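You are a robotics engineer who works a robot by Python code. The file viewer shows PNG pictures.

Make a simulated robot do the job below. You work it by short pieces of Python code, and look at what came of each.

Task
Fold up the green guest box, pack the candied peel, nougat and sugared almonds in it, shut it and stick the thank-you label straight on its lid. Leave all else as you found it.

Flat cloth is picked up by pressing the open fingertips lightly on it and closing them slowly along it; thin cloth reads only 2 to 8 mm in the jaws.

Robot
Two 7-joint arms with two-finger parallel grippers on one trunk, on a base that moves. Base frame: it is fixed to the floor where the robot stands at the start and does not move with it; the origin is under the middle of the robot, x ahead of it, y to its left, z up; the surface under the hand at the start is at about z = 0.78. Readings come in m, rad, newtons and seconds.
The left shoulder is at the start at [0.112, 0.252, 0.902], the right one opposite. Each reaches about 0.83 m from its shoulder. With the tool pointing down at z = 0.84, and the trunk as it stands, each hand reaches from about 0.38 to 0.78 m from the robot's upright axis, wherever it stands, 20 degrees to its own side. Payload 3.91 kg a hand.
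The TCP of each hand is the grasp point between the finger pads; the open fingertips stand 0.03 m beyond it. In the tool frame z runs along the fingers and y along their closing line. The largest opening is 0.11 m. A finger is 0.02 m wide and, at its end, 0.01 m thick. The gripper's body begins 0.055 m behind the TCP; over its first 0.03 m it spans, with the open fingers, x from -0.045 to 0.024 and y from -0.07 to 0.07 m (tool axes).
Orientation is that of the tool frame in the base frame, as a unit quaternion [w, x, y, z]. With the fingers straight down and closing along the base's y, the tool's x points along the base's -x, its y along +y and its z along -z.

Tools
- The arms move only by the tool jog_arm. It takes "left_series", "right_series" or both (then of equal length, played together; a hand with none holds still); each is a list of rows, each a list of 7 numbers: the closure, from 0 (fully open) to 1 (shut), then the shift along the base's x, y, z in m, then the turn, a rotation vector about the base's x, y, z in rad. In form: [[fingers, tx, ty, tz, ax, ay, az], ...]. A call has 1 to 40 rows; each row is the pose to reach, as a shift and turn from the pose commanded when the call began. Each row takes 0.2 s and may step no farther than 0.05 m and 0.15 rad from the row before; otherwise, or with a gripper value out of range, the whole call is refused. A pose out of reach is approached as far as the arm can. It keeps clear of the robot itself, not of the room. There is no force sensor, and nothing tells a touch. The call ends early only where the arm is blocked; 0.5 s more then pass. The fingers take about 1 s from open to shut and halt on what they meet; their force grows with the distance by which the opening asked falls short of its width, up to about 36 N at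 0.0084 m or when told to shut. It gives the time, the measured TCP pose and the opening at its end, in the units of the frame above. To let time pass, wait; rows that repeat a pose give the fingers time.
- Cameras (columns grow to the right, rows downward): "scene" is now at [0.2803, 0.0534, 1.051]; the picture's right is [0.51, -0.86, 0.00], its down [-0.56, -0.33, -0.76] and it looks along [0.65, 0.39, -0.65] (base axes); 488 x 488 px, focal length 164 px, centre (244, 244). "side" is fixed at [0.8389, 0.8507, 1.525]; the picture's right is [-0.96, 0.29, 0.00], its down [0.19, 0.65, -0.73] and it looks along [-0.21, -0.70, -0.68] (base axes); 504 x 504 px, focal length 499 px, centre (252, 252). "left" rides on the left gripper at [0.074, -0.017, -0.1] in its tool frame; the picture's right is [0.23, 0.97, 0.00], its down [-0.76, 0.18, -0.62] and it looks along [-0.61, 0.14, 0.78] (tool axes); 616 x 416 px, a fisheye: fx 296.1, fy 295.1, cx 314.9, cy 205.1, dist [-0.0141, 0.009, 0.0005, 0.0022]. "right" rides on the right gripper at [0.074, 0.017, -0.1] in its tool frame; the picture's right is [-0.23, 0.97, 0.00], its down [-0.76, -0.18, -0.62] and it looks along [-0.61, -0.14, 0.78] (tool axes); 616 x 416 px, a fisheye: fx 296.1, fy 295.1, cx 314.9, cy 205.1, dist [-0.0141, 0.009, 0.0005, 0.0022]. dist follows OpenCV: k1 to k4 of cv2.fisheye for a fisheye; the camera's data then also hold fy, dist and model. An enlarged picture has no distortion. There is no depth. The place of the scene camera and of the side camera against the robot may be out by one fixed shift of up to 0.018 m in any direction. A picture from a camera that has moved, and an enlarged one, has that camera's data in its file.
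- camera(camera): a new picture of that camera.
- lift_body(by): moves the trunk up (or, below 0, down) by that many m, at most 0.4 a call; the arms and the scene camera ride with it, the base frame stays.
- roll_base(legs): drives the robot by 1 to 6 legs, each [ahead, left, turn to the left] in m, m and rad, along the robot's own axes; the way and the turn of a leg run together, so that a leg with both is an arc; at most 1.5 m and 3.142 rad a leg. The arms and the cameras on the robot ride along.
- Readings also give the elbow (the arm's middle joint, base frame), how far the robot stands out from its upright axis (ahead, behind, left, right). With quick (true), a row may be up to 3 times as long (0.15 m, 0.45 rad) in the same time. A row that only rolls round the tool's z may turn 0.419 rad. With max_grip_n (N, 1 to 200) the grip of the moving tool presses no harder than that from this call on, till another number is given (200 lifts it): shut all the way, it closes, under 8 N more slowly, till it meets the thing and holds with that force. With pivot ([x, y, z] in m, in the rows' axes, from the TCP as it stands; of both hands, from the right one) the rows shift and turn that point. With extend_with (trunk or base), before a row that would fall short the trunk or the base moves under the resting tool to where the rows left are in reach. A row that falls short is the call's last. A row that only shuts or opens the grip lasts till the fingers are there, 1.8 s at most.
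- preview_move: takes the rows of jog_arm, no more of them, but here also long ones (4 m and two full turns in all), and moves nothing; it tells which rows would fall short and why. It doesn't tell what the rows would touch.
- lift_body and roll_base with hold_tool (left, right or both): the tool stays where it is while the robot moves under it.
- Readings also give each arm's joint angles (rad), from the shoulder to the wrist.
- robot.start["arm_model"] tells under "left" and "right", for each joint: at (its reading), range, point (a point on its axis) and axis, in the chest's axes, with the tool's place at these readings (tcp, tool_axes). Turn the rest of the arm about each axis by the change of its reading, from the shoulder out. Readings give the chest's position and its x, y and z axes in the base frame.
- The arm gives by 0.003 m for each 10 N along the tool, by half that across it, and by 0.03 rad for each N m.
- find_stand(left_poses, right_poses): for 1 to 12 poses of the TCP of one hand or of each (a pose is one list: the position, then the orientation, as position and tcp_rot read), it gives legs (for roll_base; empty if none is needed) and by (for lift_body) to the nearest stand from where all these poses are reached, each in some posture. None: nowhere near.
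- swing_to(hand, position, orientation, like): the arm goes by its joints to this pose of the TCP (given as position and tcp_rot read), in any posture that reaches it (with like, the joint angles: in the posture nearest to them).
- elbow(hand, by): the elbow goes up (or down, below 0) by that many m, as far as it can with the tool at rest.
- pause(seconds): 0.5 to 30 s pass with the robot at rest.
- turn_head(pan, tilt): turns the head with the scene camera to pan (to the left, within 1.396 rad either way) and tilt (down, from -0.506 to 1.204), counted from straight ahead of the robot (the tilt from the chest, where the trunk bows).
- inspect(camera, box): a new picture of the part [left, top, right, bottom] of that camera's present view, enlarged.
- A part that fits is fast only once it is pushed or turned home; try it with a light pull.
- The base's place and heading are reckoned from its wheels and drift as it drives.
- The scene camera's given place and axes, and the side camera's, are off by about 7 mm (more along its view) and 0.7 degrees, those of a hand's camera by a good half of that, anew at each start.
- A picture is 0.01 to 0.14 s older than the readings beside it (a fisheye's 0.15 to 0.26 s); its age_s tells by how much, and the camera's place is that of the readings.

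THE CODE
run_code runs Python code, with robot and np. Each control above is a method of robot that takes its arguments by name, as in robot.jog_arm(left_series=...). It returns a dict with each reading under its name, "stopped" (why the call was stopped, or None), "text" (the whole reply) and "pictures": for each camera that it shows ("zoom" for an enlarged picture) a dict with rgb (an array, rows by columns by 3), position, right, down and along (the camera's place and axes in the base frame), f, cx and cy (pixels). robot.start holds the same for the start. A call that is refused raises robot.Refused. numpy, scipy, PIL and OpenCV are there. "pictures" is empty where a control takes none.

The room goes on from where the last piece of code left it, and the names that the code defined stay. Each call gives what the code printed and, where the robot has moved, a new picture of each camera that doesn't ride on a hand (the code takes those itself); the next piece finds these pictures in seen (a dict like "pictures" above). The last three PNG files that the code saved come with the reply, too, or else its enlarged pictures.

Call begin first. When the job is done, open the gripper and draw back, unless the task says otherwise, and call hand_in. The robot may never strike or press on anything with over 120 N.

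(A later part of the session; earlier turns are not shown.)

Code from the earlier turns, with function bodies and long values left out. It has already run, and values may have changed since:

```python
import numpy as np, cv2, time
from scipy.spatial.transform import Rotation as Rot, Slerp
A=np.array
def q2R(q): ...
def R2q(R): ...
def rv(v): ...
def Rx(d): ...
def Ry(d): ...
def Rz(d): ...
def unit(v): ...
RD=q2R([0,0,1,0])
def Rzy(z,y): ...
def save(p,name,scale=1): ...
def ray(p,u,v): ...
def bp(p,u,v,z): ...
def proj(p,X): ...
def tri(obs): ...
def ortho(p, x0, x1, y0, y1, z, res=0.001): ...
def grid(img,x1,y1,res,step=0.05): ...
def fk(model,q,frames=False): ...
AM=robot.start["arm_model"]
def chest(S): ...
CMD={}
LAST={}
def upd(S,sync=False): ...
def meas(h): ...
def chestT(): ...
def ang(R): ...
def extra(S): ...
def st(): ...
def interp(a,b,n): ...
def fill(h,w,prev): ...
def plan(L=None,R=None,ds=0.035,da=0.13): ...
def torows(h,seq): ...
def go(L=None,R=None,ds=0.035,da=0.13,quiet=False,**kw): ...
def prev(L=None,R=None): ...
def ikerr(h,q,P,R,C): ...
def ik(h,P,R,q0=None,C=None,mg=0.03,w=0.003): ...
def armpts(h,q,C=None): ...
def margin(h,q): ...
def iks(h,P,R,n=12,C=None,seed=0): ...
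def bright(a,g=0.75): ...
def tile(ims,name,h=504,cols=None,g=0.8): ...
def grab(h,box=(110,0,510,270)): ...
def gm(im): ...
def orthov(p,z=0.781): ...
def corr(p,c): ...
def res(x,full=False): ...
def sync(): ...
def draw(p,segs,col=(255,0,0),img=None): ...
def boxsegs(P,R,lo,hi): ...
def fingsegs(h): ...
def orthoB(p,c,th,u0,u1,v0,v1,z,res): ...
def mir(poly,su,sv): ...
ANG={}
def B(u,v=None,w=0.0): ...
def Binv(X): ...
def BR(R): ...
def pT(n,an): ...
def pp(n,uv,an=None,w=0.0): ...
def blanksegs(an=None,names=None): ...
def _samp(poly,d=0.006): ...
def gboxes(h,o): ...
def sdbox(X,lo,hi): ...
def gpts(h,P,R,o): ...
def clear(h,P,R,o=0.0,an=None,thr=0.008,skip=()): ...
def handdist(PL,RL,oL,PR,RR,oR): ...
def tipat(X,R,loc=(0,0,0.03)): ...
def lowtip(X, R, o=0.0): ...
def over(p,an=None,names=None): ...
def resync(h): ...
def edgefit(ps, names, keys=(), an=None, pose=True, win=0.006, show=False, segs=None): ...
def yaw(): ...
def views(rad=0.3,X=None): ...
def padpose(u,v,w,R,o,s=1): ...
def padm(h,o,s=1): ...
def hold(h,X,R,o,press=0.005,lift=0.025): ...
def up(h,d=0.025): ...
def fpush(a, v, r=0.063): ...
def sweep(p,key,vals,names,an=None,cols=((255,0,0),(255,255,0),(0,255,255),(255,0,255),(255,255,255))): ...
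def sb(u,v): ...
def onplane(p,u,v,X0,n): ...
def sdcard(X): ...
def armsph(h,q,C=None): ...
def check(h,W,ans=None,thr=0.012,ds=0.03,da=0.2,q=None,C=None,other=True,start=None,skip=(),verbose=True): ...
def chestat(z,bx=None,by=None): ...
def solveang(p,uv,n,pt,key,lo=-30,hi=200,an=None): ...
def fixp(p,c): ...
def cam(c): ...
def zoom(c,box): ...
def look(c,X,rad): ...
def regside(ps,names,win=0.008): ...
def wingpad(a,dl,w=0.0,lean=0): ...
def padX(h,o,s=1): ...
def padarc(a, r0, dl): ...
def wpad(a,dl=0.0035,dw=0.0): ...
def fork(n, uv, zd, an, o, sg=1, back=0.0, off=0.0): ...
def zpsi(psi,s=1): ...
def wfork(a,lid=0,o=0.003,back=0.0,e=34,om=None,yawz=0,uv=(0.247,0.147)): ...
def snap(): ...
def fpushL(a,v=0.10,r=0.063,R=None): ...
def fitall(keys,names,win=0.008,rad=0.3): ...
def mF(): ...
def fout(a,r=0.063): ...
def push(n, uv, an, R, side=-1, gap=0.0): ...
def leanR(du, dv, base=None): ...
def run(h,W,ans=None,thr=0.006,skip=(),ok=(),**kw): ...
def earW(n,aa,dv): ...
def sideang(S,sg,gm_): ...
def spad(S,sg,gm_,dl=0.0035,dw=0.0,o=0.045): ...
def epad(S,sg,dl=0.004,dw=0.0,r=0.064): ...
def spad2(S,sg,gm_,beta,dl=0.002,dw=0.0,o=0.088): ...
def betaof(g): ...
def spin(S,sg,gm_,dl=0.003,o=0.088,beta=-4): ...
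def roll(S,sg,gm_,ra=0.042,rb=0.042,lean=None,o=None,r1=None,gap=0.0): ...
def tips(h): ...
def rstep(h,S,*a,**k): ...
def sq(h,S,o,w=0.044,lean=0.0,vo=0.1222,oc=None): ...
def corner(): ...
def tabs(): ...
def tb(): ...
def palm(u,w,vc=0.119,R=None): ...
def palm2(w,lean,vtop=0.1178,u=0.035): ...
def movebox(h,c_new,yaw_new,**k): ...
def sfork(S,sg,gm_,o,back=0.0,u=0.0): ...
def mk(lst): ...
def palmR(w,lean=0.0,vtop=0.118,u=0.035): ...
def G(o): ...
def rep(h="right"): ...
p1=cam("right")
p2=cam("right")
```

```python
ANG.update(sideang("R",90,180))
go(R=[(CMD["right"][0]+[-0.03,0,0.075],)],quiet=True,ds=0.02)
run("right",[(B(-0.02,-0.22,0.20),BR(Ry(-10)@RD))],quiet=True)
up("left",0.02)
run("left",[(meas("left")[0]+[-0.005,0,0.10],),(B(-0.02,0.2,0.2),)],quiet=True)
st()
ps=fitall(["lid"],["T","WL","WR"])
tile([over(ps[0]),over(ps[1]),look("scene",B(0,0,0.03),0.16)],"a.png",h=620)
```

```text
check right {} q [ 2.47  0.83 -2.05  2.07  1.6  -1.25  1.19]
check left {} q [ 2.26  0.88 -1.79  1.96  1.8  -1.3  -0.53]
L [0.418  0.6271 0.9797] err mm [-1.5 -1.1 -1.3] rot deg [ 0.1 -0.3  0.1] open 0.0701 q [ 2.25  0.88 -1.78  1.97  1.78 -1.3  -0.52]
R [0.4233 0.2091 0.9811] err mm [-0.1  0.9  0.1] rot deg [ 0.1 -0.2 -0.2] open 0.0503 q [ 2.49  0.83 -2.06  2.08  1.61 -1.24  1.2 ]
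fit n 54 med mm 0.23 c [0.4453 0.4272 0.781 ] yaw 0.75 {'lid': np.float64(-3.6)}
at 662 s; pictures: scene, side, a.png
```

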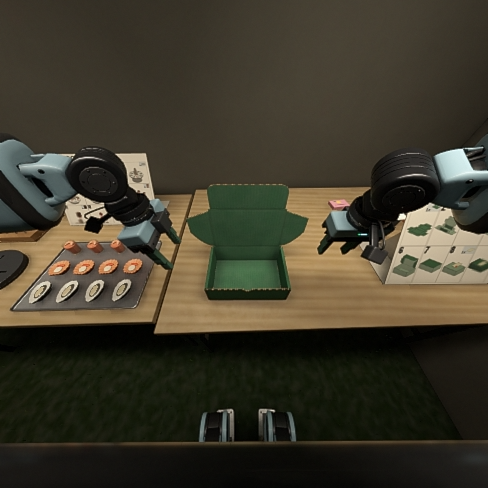

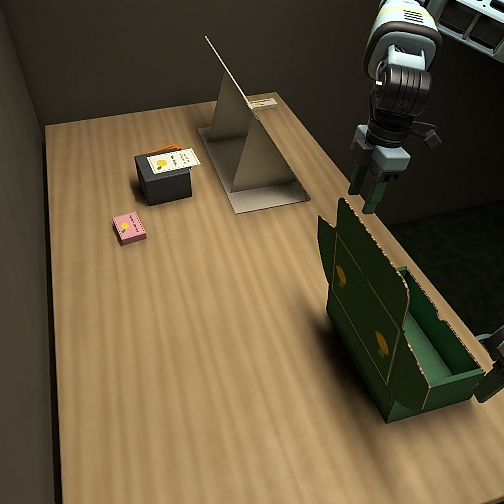

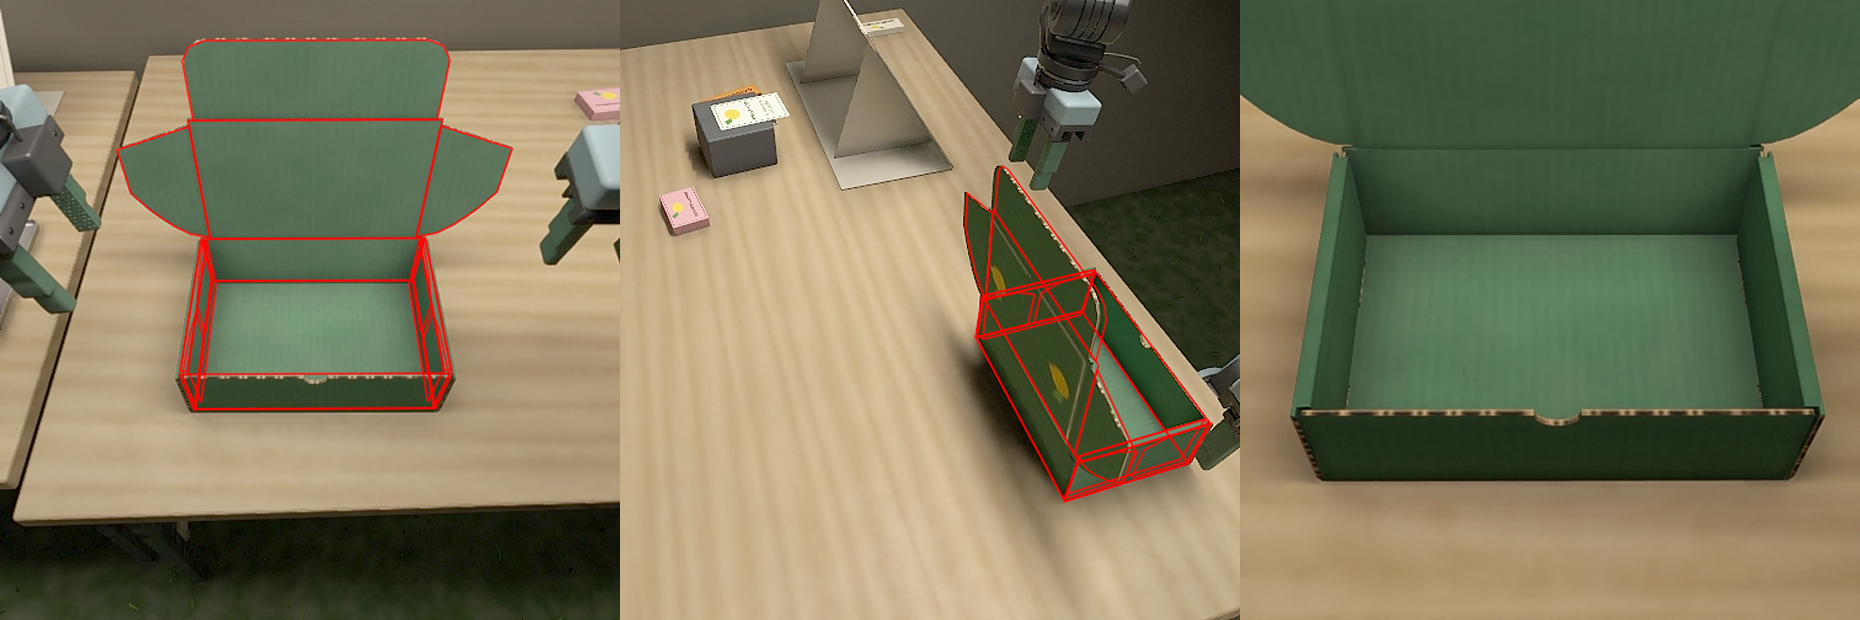

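```python
S=robot.pause(seconds=0.5); print(S["text"]); print(robot.start["text"][:1500])
print([ (k,v) for k,v in LAST.items() if k!="text"][:40])
```

```text
t: 662.1
left_position: [0.4182, 0.6267, 0.9794]
left_tcp_rot: [0.076, 0.7, 0.707, -0.071]
left_opening: 0.0701
left_joint angles: [2.253, 0.883, -1.785, 1.972, 1.785, -1.295, -0.515]
left_elbow: [0.2418, 0.92, 1.1902]
right_position: [0.4234, 0.2091, 0.9811]
right_tcp_rot: [0.089, -0.003, 0.996, 0.001]
right_opening: 0.0503
right_joint angles: [2.492, 0.831, -2.058, 2.084, 1.611, -1.241, 1.197]
right_elbow: [0.2408, -0.0552, 1.243]
trunk travel left (down, up): [-0.406, 0.108]
robot x, y, heading: [-0.0486, 0.4244, 0.007]
stands out: [0.522, 0.288, 0.561, 0.554]
chest position: [-0.0022, 0.4272, 1.1525]
chest axes: [[0.8979, 0.005, -0.4401], [-0.0055, 1.0, 0.0], [0.4401, 0.0024, 0.8979]]
head pan, tilt: [0.0, 0.852]
t: 0.0
left_position: [0.5046, 0.2894, 0.9946]
left_tcp_rot: [0.0, 0.0, 1.0, 0.0]
left_opening: 0.11
left_joint angles: [2.901, 0.846, -1.555, 1.618, 2.03, -2.011, 0.878]
left_elbow: [0.3099, 0.4828, 1.0434]
right_position: [0.4135, -0.1275, 1.0291]
right_tcp_rot: [0.0, 0.0, 1.0, 0.0]
right_opening: 0.11
right_joint angles: [2.854, 0.522, -1.251, 1.756, -0.915, 2.011, -1.672]
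right_elbow: [0.3637, -0.391, 1.0721]
trunk travel left (down, up): [-0.164, 0.35]
robot x, y, heading: [-0.0004, -0.0003, -0.002]
stands out: [0.557, 0.324, 0.55, 0.465]
chest position: [0.096, -0.0012, 0.9144]
chest axes: [[0.7536, 0.0, -0.6573], [0.0, 1.0, 0.0], [0.6573, 0.0, 0.7536]]
head pan, tilt: [0.536, 0.709]
[('stopped', None), ('t', 661.6), ('left_position', [0.418, 0.6271, 0.9797]), ('left_tcp_rot', [0.076, 0.7, 0.707, -0.071]), ('left_opening', 0.0701), ('left_joint angles', [2.253, 0.885, -1.785, 1.974, 1.785, -1.295, -0.517]), ('left_elbow', [0.2418, 0.92, 1.1902]), ('right_position', [0.4233, 0.2091, 0.9811]), ('right_tcp_rot', [0.089, -0.003, 0.996, 0.001]), ('right_opening', 0.0503), ('right_joint angles', [2.492, 0.831, -2.058, 2.084, 1.611, -1.239, 1.197]), ('right_elbow', [0.2408, -0.0552, 1.243]), ('trunk travel left (down, up)', [-0.406, 0.108]), ('robot x, y, heading', [-0.0487, 0.4244, 0.007]), ('stands out', [0.521, 0.288, 0.562, 0.554]), ('chest position', [-0.0022, 0.4273, 1.1525]), ('chest axes', [[0.898, 0.0048, -0.4401], [-0.0054, 1.0, -0.0001], [0.44, 0.0024, 0.898]]), ('head pan, tilt', [0.0, 0.852]), ("left joints allow a turn about the tool's z of", [2.443, -3.665]), ("right joints allow a turn about the tool's z of", [1.745, -4.189]), ('right hand out of reach, approached as far as the arm can', 'row 9 (row 9: joint 7 at its end (1 is at the shoulder); short by 0.009 m and 0.0 rad)'), ('left hand out of reach, approached as far as the arm can', 'row 14 (row 14: the arm is stretched; short by 0.011 m and 0.0 rad)')]
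at 662 s; pictures: scene, side
```

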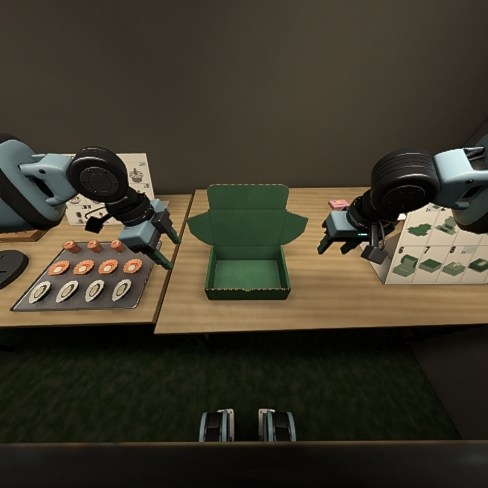

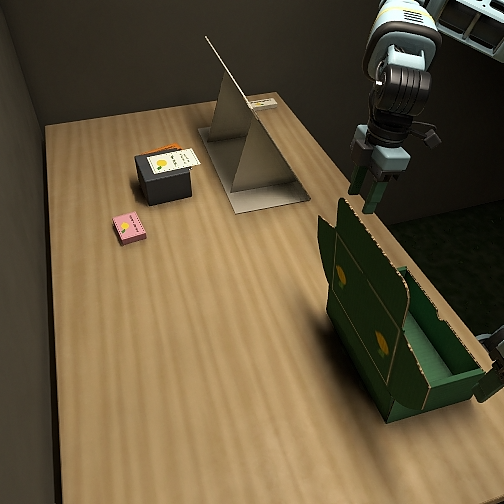

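```python
Rup=Ry(-35)@RD
run("right",[([0.44,0.21,1.12],Ry(-25)@RD,0.0)],quiet=True)
run("left",[([0.43,0.63,1.12],Ry(-25)@Rz(-45)@RD,0.0),([0.44,0.64,1.12],Ry(-25)@RD,0.0)])
upd(robot.turn_head(pan=-1.0,tilt=1.0)); p1=cam("scene")
upd(robot.turn_head(pan=-1.3,tilt=0.4)); p2=cam("scene")
tile([p1,p2],"a.png",h=900,g=0.55)
print(LAST["stands out"])
```

```text
check right {} q [ 2.73  0.86 -1.93  2.09  1.65 -1.36  1.19]
check left {} q [ 2.58  0.87 -1.74  2.07  1.59 -1.46  1.19]
L [0.4399 0.6377 1.119 ] err mm [-0.1 -2.3 -1. ] rot deg [ 0.1 -0.1  0. ] open 0.1099 q [ 2.59  0.86 -1.75  2.08  1.6  -1.45  1.2 ]
R [0.4411 0.2114 1.1196] err mm [ 1.1  1.4 -0.4] rot deg [ 0.2 -0.2 -0.4] open 0.1101 q [ 2.64  0.88 -1.8   2.09  1.61 -1.43  1.2 ]
[0.509, 0.289, 0.553, 0.559]
at 670 s; pictures: scene, side, a.png
```

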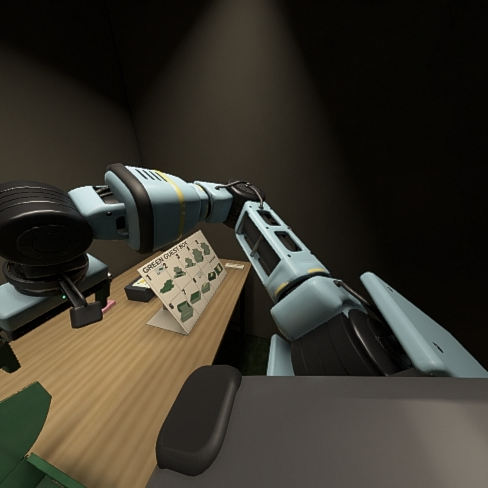

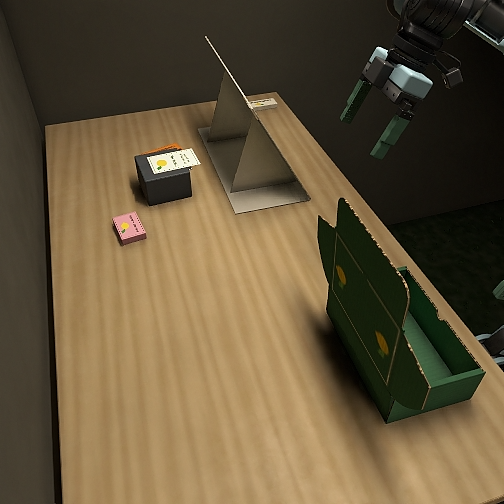

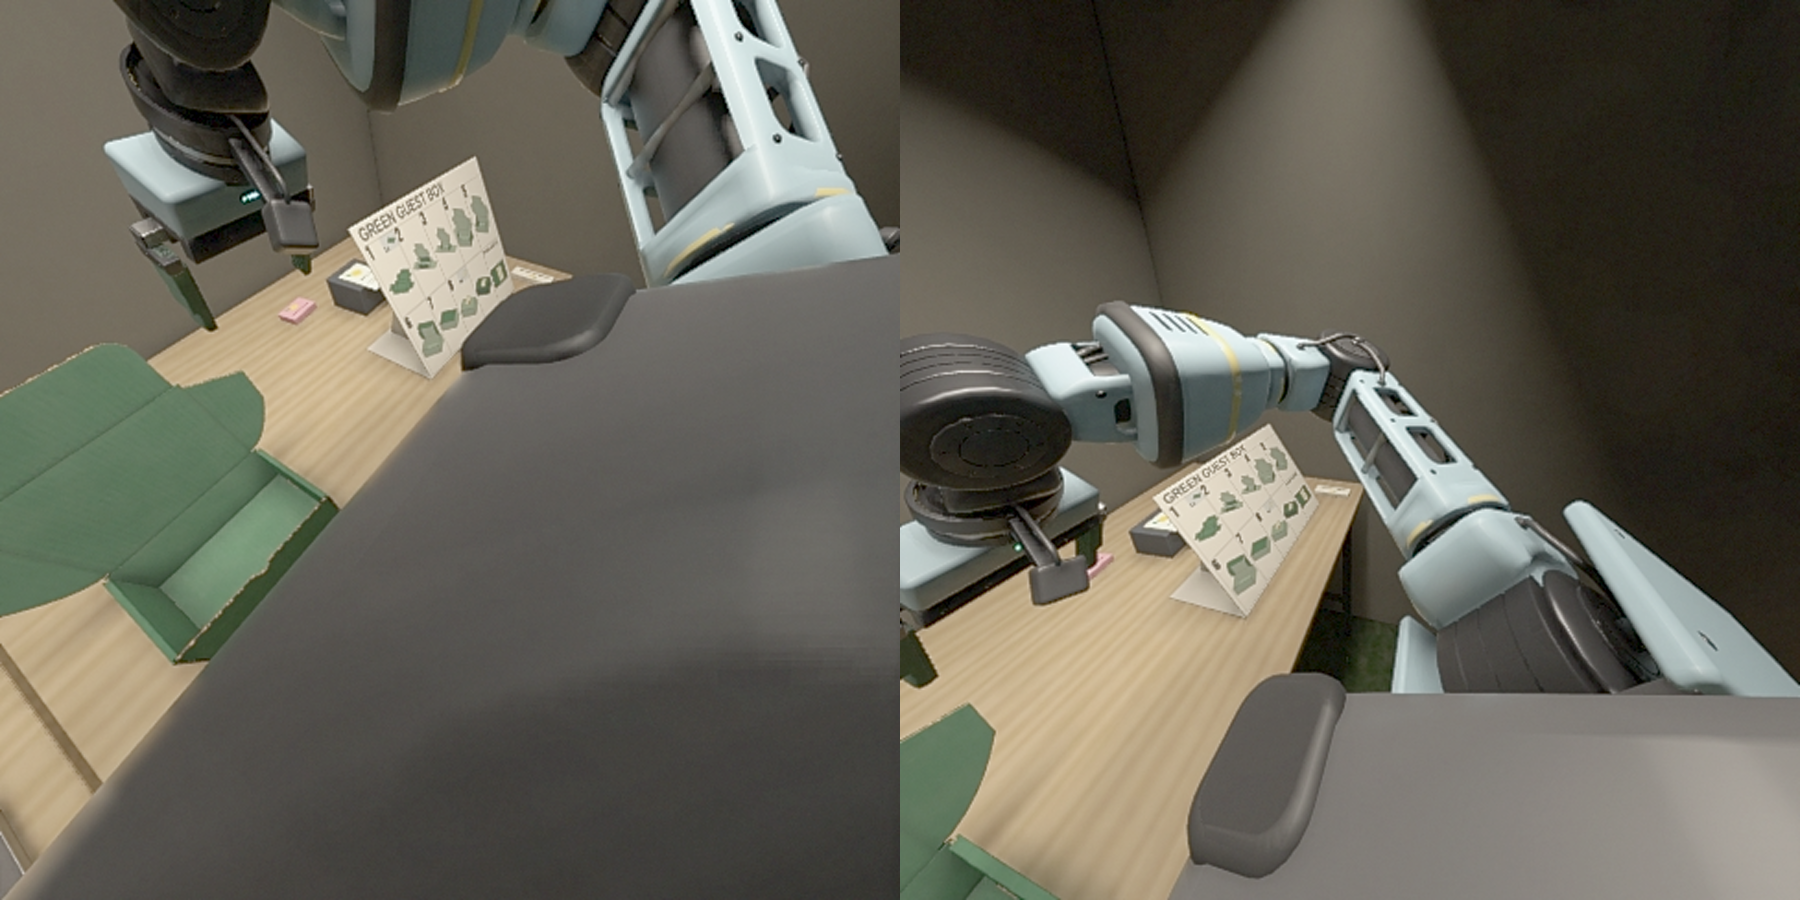

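```python
S=robot.roll_base(legs=[[0,-0.40,0]]); upd(S,True); print(extra(S),LAST["robot x, y, heading"],LAST["stands out"])
upd(robot.turn_head(pan=-0.5,tilt=0.7)); 
tile([cam("scene"),cam("right")],"a.png",h=700,g=0.7)
```

```text
[] [-0.0422, 0.028, 0.006] [0.509, 0.289, 0.554, 0.559]
at 675 s; pictures: scene, side, a.png
```

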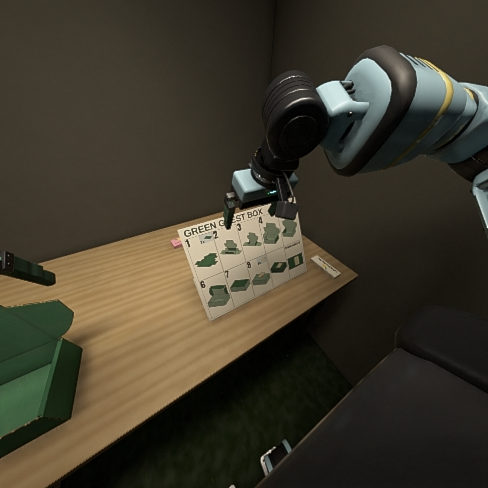

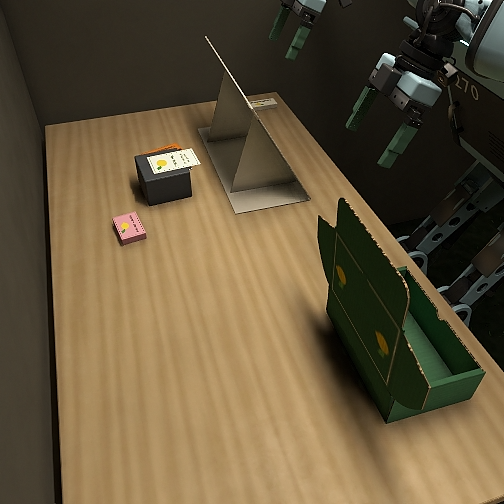

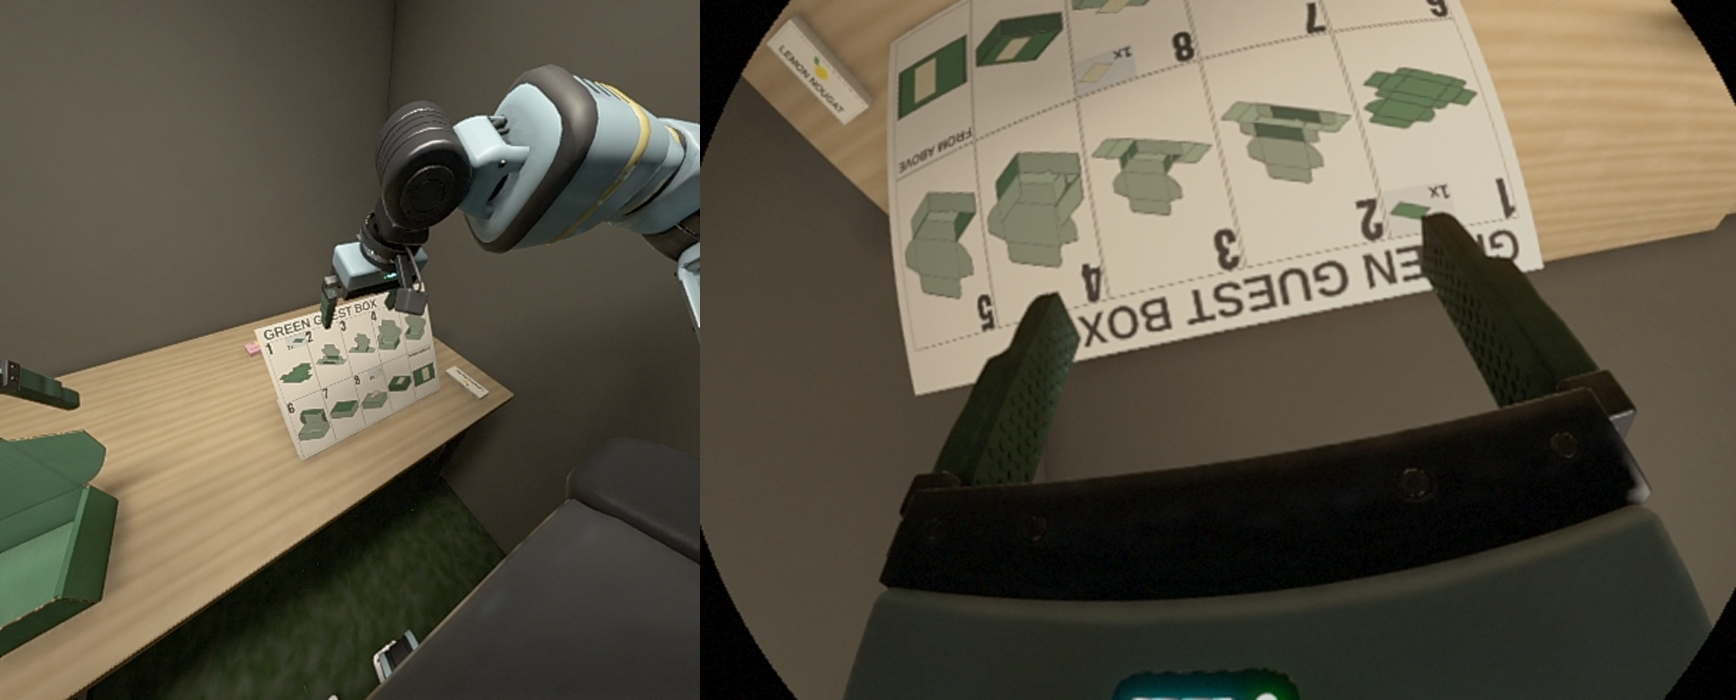

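```python
def cardrect(p,y0,y1,s0,s1,res=0.0003):
    o=A([0.419,0,0.782]); e=unit([0.57-0.419,0,1.045-0.782])
    ys=np.arange(y0,y1,-res); ss=np.arange(s1,s0,-res)
    X=o+ss[:,None,None]*e+ys[None,:,None]*A([0,1.,0])
    uv=proj(p,X).astype(np.float32); return cv2.remap(p["rgb"],uv[...,0],uv[...,1],cv2.INTER_CUBIC)
pa=look("scene",[0.455,-0.37,0.845],0.1); pb=look("right",[0.455,-0.40,0.845],0.06); pc=look("scene",[0.455,-0.13,0.845],0.11)
tile([cardrect(pa,-0.27,-0.47,0.0,0.15),cardrect(pb,-0.35,-0.47,0.0,0.15)],"a.png",h=700)
tile([cardrect(pc,-0.02,-0.30,0.0,0.15)],"b.png",h=700)
pn=look("scene",[0.40,-0.56,0.79],0.1); pn2=look("right",[0.40,-0.56,0.79],0.1)
tile([grid(ortho(p,0.30,0.52,-0.66,-0.46,0.795,0.0004),0.52,-0.46,0.0004,0.02) for p in (pn,pn2)],"c.png",h=700)
```

```text
at 675 s; pictures: a.png, b.png, c.png
```

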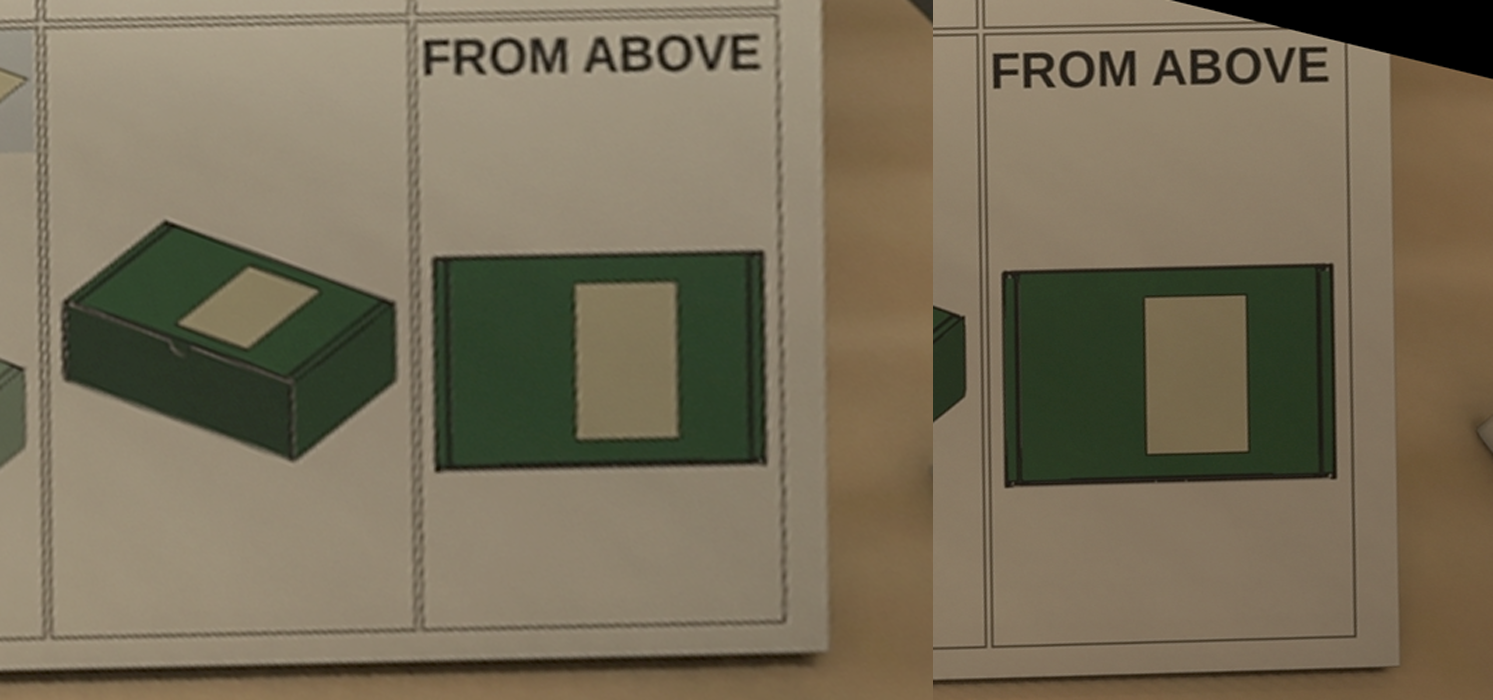

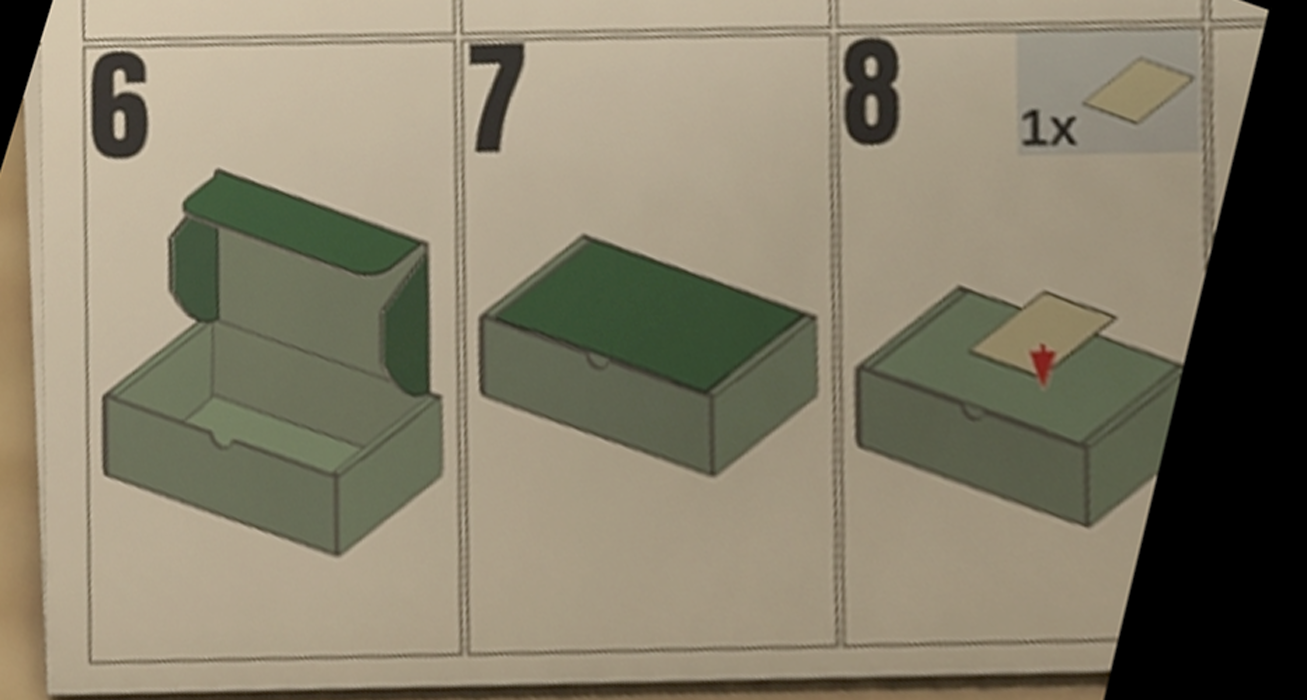

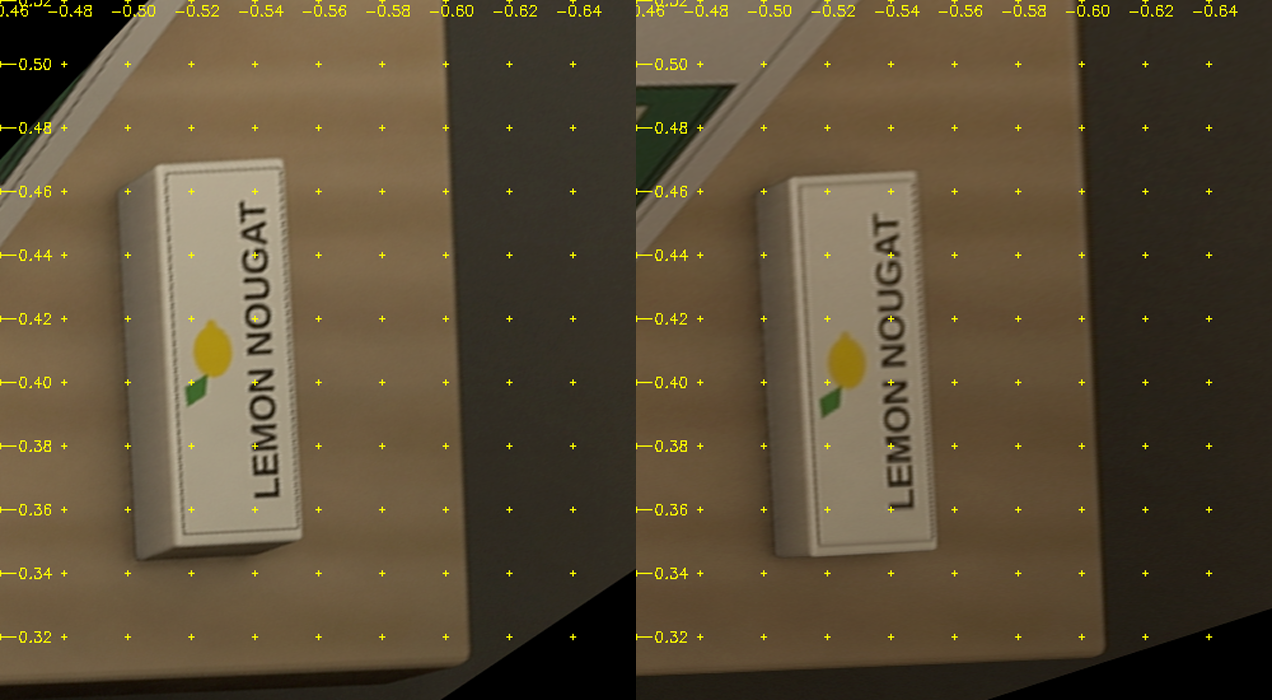

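```python
p=cam("scene")
for u,v in [(441,478),(507,558)]: print(bp(p,u*488/700,v*488/700,0.0))
pr=cam("right"); 
# card corners from head + right cameras
k=416/700
for (u,v),(a,b) in [((254,328),(1543-700,267)),]:
    print(tri([(p,u*488/700,v*488/700),(pr,a*k,b*k)]))
print(bp(p,301*488/700,459*488/700,0.781),bp(p,440*488/700,388*488/700,0.781))
tile([look("scene",[0.5,-0.25,0.9],0.28),look("side",[0.6,-0.3,0.85],0.3)],"a.png",h=900)
print(AM["right"]); print(armpts("right",LAST["right_joint angles"]))
```

```text
[ 0.3729 -0.6668  0.    ]
[ 0.0069 -0.6824  0.    ]
(array([ 0.5699, -0.0274,  1.0472]), [0.0032804837189035134, 0.0032804837189036235])
[ 0.4258 -0.032   0.781 ] [ 0.4324 -0.4555  0.781 ]
{'at': [2.85379, 0.52185, -1.25053, 1.75615, -0.91473, 2.00992, -1.67272], 'range': [[-1.15192, 2.96706], [-0.40143, 2.56563], [-2.56563, 2.56563], [0.03491, 2.51327], [-2.86234, 2.86234], [-2.00713, 2.00713], [-3.00197, 3.00197]], 'point': [[0.02, -0.182, 0.0], [0.02, -0.252, 0.0], [0.0446, -0.3018, 0.083], [0.0968, -0.3932, 0.2929], [0.0825, -0.3148, 0.3579], [0.0387, -0.1267, 0.4374], [0.0748, -0.1267, 0.3959]], 'axis': [[0.0, -1.0, 0.0], [0.9589, 0.0, -0.2838], [0.246, -0.4985, 0.8312], [-0.9547, -0.2728, 0.1189], [-0.21, 0.9006, 0.3806], [-0.7495, 0.1017, -0.6542], [0.6576, -0.0004, -0.7534]], 'slides': [False, False, False, False, False, False, False], 'tcp': [0.1636, -0.1268, 0.2942], 'tool_axes': [[-0.7534, 0.0, -0.6576], [0.0003, 1.0, -0.0003], [0.6576, -0.0004, -0.7534]]}
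[[ 0.02   -0.1561  1.1419]
 [ 0.0205 -0.2261  1.1419]
 [ 0.0734 -0.3027  1.1781]
 [ 0.219  -0.4625  1.2698]
 [ 0.2819 -0.3826  1.2854]
 [ 0.3626 -0.19    1.291 ]
 [ 0.386  -0.1901  1.2412]]
at 675 s; pictures: a.png
```

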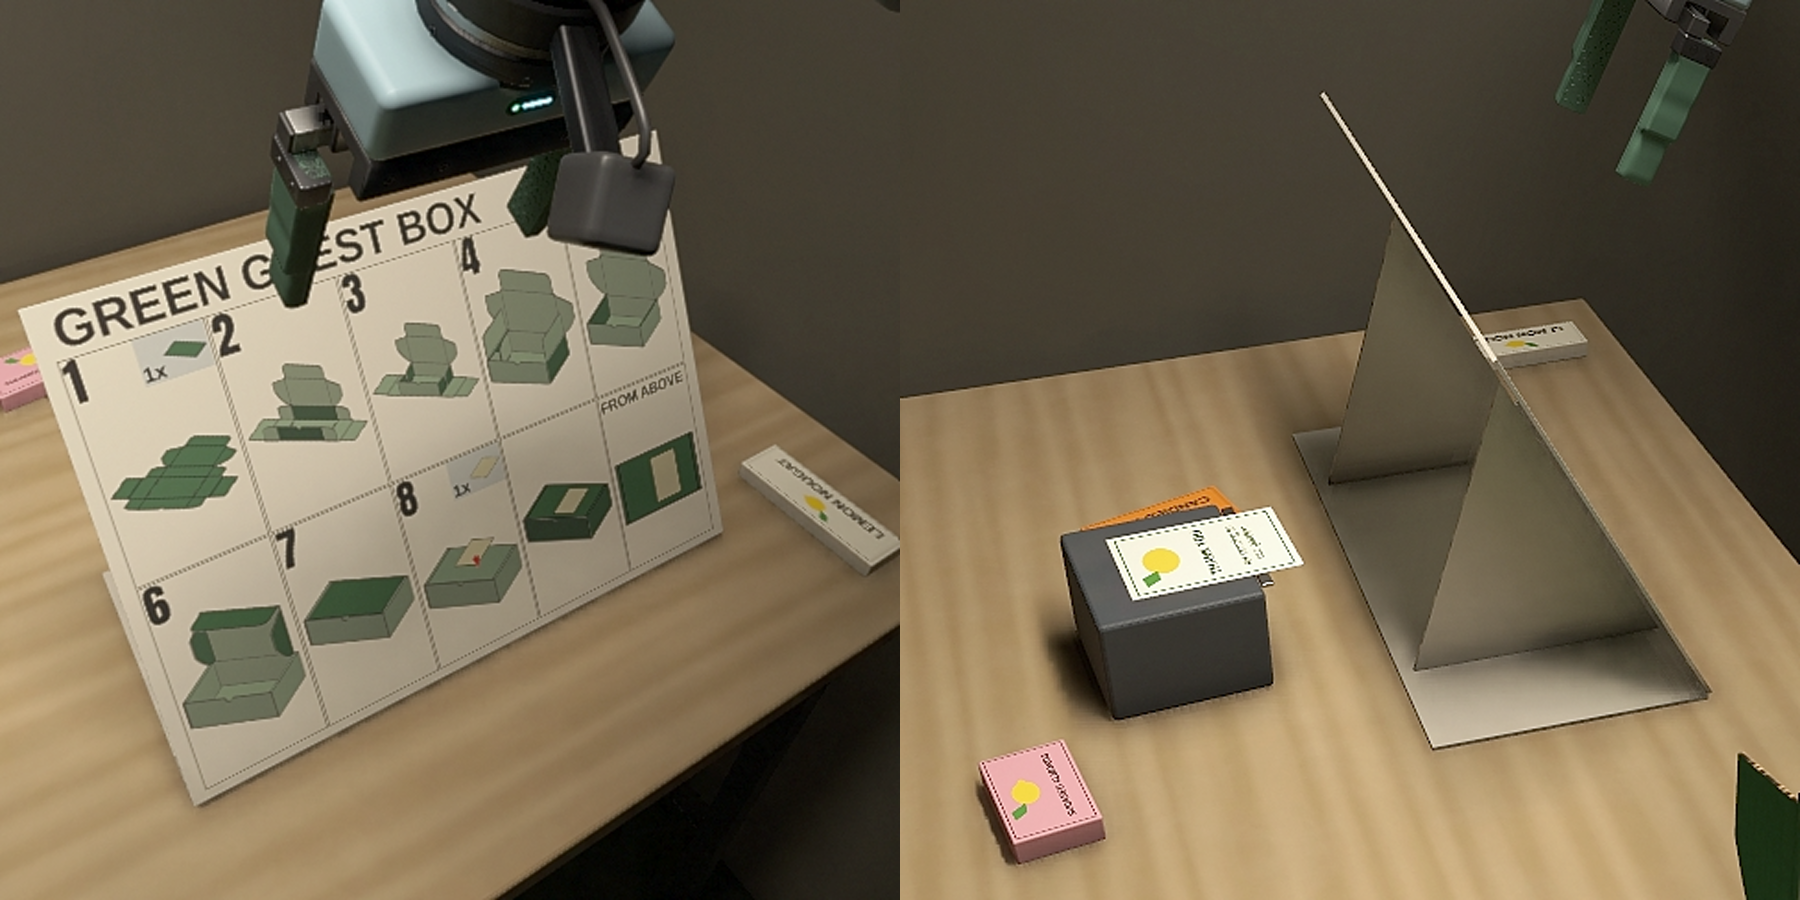

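```python
S=robot.lift_body(by=0.10); upd(S,True); print(S["text"])
upd(robot.turn_head(pan=0,tilt=1.2))
tile([cam("scene"),zoom("side",[300,0,504,300])],"a.png",h=900,g=0.55)
for P in ([0.72,-0.37,0.81],[0.86,-0.04,0.81],[0.98,-0.04,0.81]):
    for h in ("left","right"):
        r=robot.find_stand(**{h+"_poses":[P+R2q(RD)]}); print(P,h,r["text"][:300])
```

```text
t: 677.2
left_position: [0.4415, 0.239, 1.2161]
left_tcp_rot: [0.215, 0.0, 0.977, 0.002]
left_opening: 0.1099
left_joint angles: [1.77, 0.759, -1.192, 1.899, 1.33, -1.752, 1.056]
left_elbow: [0.2244, 0.4914, 1.2745]
right_position: [0.4451, -0.1905, 1.2152]
right_tcp_rot: [0.215, 0.003, 0.977, 0.0]
right_opening: 0.1101
right_joint angles: [1.778, 0.785, -1.206, 1.908, 1.337, -1.738, 1.063]
right_elbow: [0.2233, -0.4418, 1.2746]
trunk travel left (down, up): [-0.505, 0.009]
robot x, y, heading: [-0.0422, 0.0278, 0.006]
stands out: [0.51, 0.28, 0.535, 0.542]
chest position: [-0.0516, 0.0264, 1.2564]
chest axes: [[0.9869, 0.0073, -0.161], [-0.0074, 1.0, 0.0], [0.161, 0.0012, 0.9869]]
head pan, tilt: [-0.499, 0.7]
[0.72, -0.37, 0.81] left legs: [[0.3, -0.3, 0.0], [0.0, 0.0, -0.262]]
by: -0.1
[0.72, -0.37, 0.81] right legs: [[0.225, -0.075, 0.0]]
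by: -0.1
[0.86, -0.04, 0.81] left legs: [[0.3, -0.225, 0.0], [0.0, 0.0, -0.262]]
by: -0.1
[0.86, -0.04, 0.81] right legs: [[0.3, 0.075, 0.0], [0.0, 0.0, 0.262]]
by: -0.1
[0.98, -0.04, 0.81] left legs: [[0.3, -0.225, 0.0], [0.0, 0.0, -0.524]]
by: -0.1
[0.98, -0.04, 0.81] right legs: [[0.3, 0.075, 0.0], [0.0, 0.0, 0.524]]
by: -0.1
at 679 s; pictures: scene, side, a.png
```

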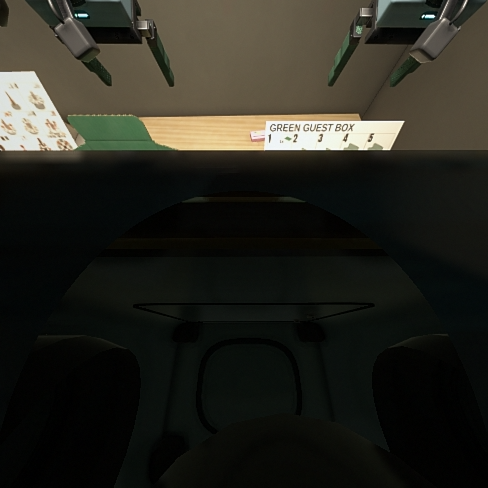

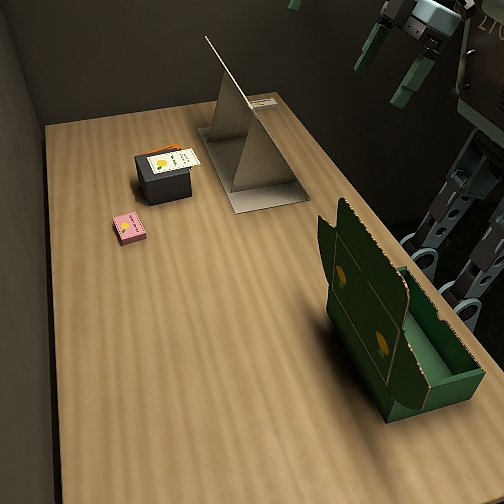

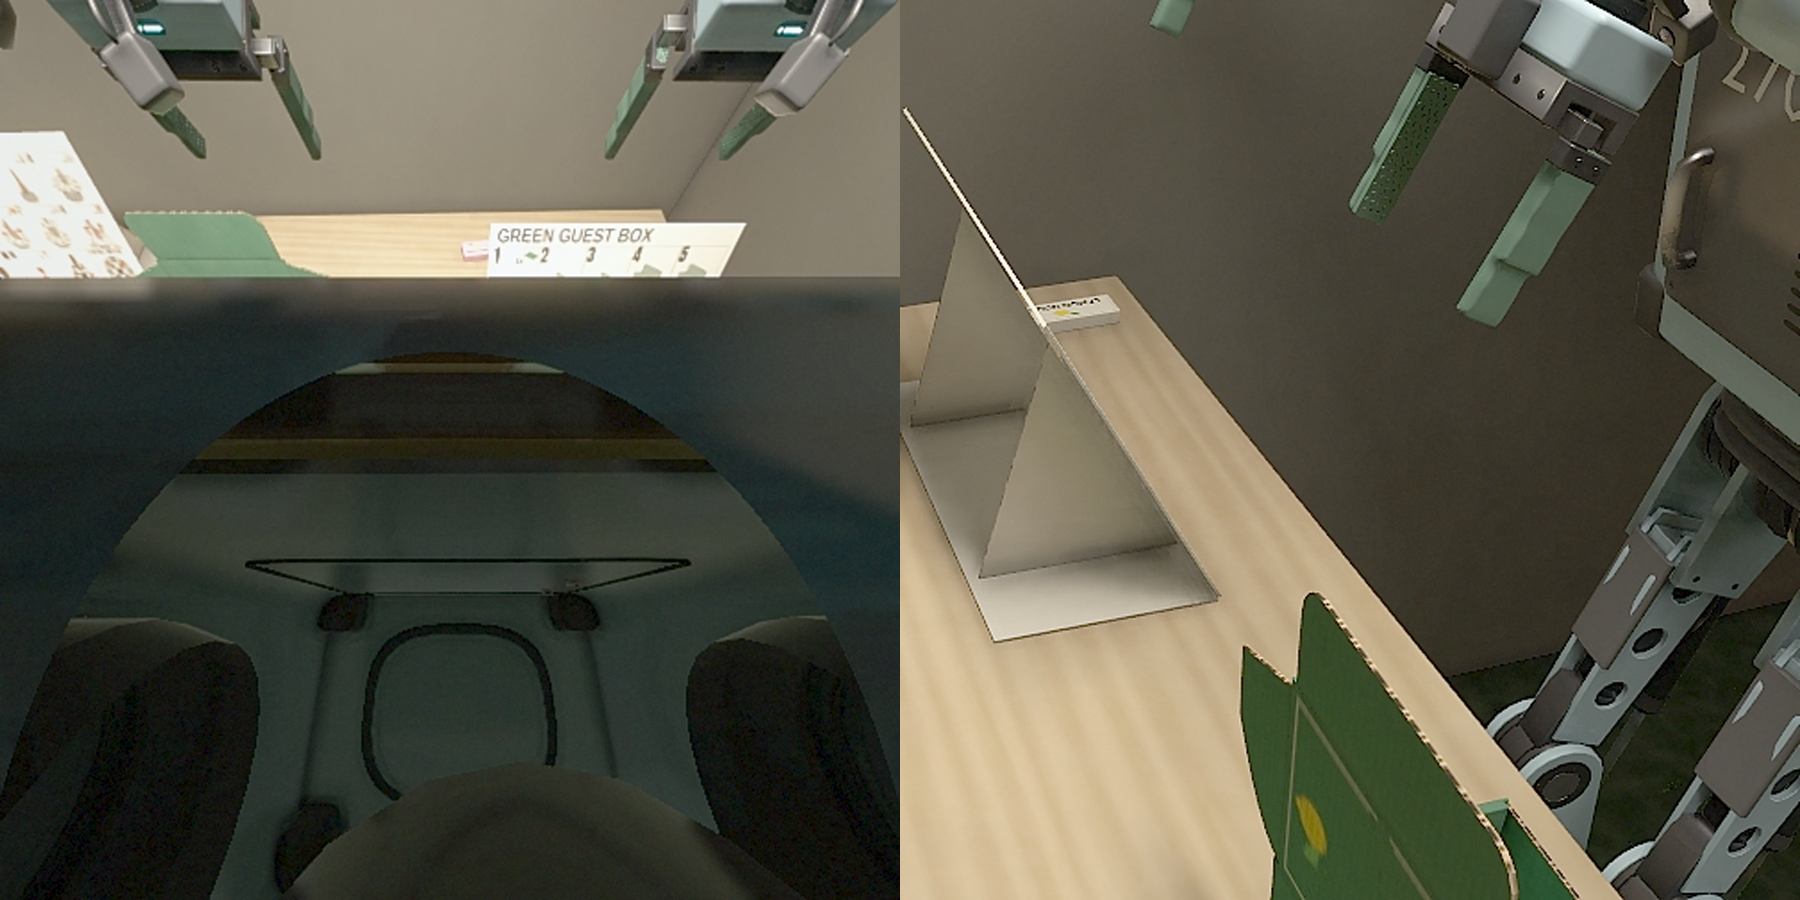

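```python
upd(robot.turn_head(pan=-0.3,tilt=0.6))
S=robot.lift_body(by=-0.05); upd(S,True); CH={1.2564:(-0.0094,9.27),1.1525:(0.0464,26.1),0.9144:(0.0964,41.1)}
def chinfo():
    c,Rc=chestT(); bx,by,bt=LAST["robot x, y, heading"]; d=Rz(-np.degrees(bt))@(c-[bx,by,0]); return round(d[2],4),round(d[0],4),round(float(np.degrees(np.arcsin(-Rc[2,0]))),2)
print(chinfo())
W=[([0.36,0.33,1.13],Rz(-70)@RD),([0.30,0.36,1.10],Rz(-125)@Ry(-15)@RD)]
check("left",W); prev(L=W)
```

```text
(np.float64(1.2058), np.float64(0.0224), 19.49)
check left {'jlim': (0.006, 0)} q [ 1.61  1.29 -0.95  2.13  1.95 -1.83 -1.28]
every row is in reach
at 681 s; pictures: scene, side
```

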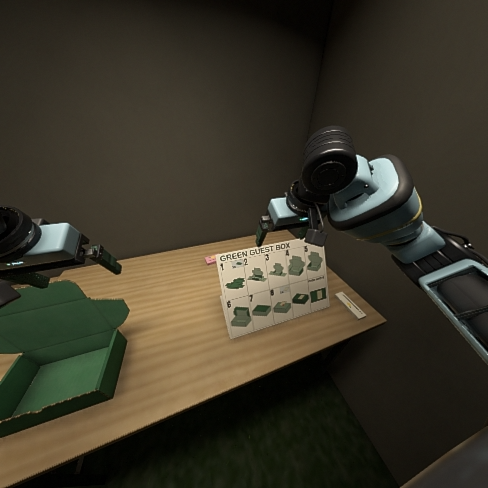

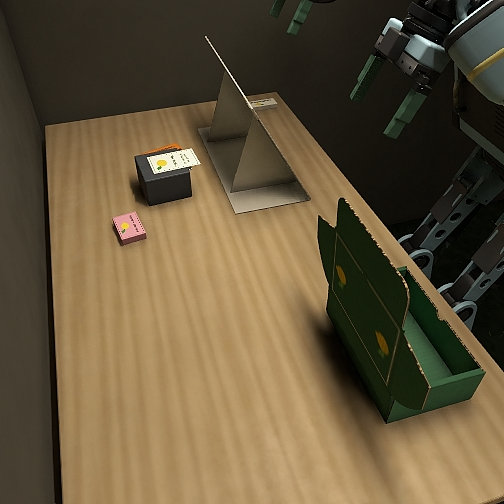

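```python
W=[([0.36,0.33,1.10],Rz(-60)@Ry(-10)@RD),([0.28,0.36,1.05],Rz(-120)@Ry(-8)@RD)]
run("left",W,ok=("jlim",))
pl=cam("left"); ps=zoom("side",[330,40,504,360])
def frame(p):
    im=bright(p,0.5)
    for x,c in ((0.28,(255,0,0)),(0.1,(255,255,0)),(0.0,(0,255,255))):
        for z in (0.78,):
            im=draw(p,[[[x,y,z],[x,y+0.1,z]] for y in np.arange(-0.3,0.3,0.1)],c,im)
    return im
tile([frame(pl),frame(ps)],"a.png",h=850,g=1)
```

```text
check left {} q [ 1.23  1.32 -0.68  2.3   1.74 -1.79 -1.15]
L [0.2817 0.3597 1.0495] err mm [ 1.7 -0.3 -0.5] rot deg [-0.3  0.   0. ] open 0.1099 q [ 1.48  1.37 -0.94  2.3   1.78 -1.72 -1.17]
R [ 0.4429 -0.1895  1.1693] err mm [ 1.3  0.2 -1.1] rot deg [-0.1  0.1 -0.1] open 0.1101 q [ 1.72  0.71 -0.83  2.04  1.24 -2.02  1.08]
at 685 s; pictures: scene, side
```

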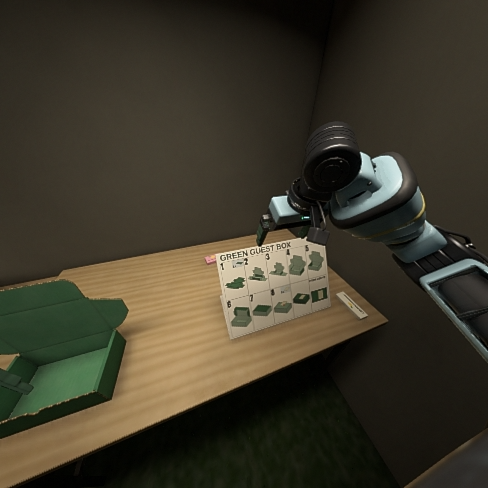

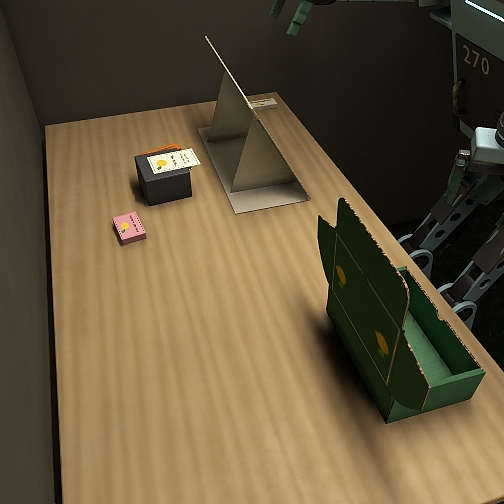

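```python
def tile(ims,name,h=504,cols=None,g=0.8):
    L=[bright(i,g) for i in ims]; L=[cv2.resize(i,(int(i.shape[1]*h/i.shape[0]),h),interpolation=cv2.INTER_CUBIC) for i in L]
    cols=cols or len(L); rows=[np.hstack(L[i:i+cols]) for i in range(0,len(L),cols)]
    W=max(r.shape[1] for r in rows); im=np.vstack([np.pad(r,((0,0),(0,W-r.shape[1]),(0,0))) for r in rows])
    k=min(1,1900/max(im.shape[:2]))
    if k<1: im=cv2.resize(im,None,fx=k,fy=k,interpolation=cv2.INTER_AREA)
    save(im,name)
def sideview(p,y,x0=-0.3,x1=0.4,z0=0.1,z1=1.1,res=0.001):
    xs=np.arange(x1,x0,-res); zs=np.arange(z1,z0,-res); Z,X=np.meshgrid(zs,xs,indexing="ij")
    uv=proj(p,np.stack([X,np.full_like(X,y),Z],-1)).astype(np.float32)
    im=bright(cv2.remap(p["rgb"],uv[...,0],uv[...,1],cv2.INTER_CUBIC),0.5).copy()
    for x in np.arange(x0,x1,0.1):
        for z in np.arange(z0,z1,0.1):
            c=(int((x1-x)/res),int((z1-z)/res)); cv2.drawMarker(im,c,(255,255,0),0,7,1); cv2.putText(im,"%.1f,%.1f"%(x,z),(c[0]-25,c[1]-5),0,0.35,(255,255,0),1)
    return im
tile([frame(pl),sideview(pl,0.17),sideview(cam("side"),0.17)],"a.png",h=850,g=1)
```

```text
at 685 s; pictures: a.png
```

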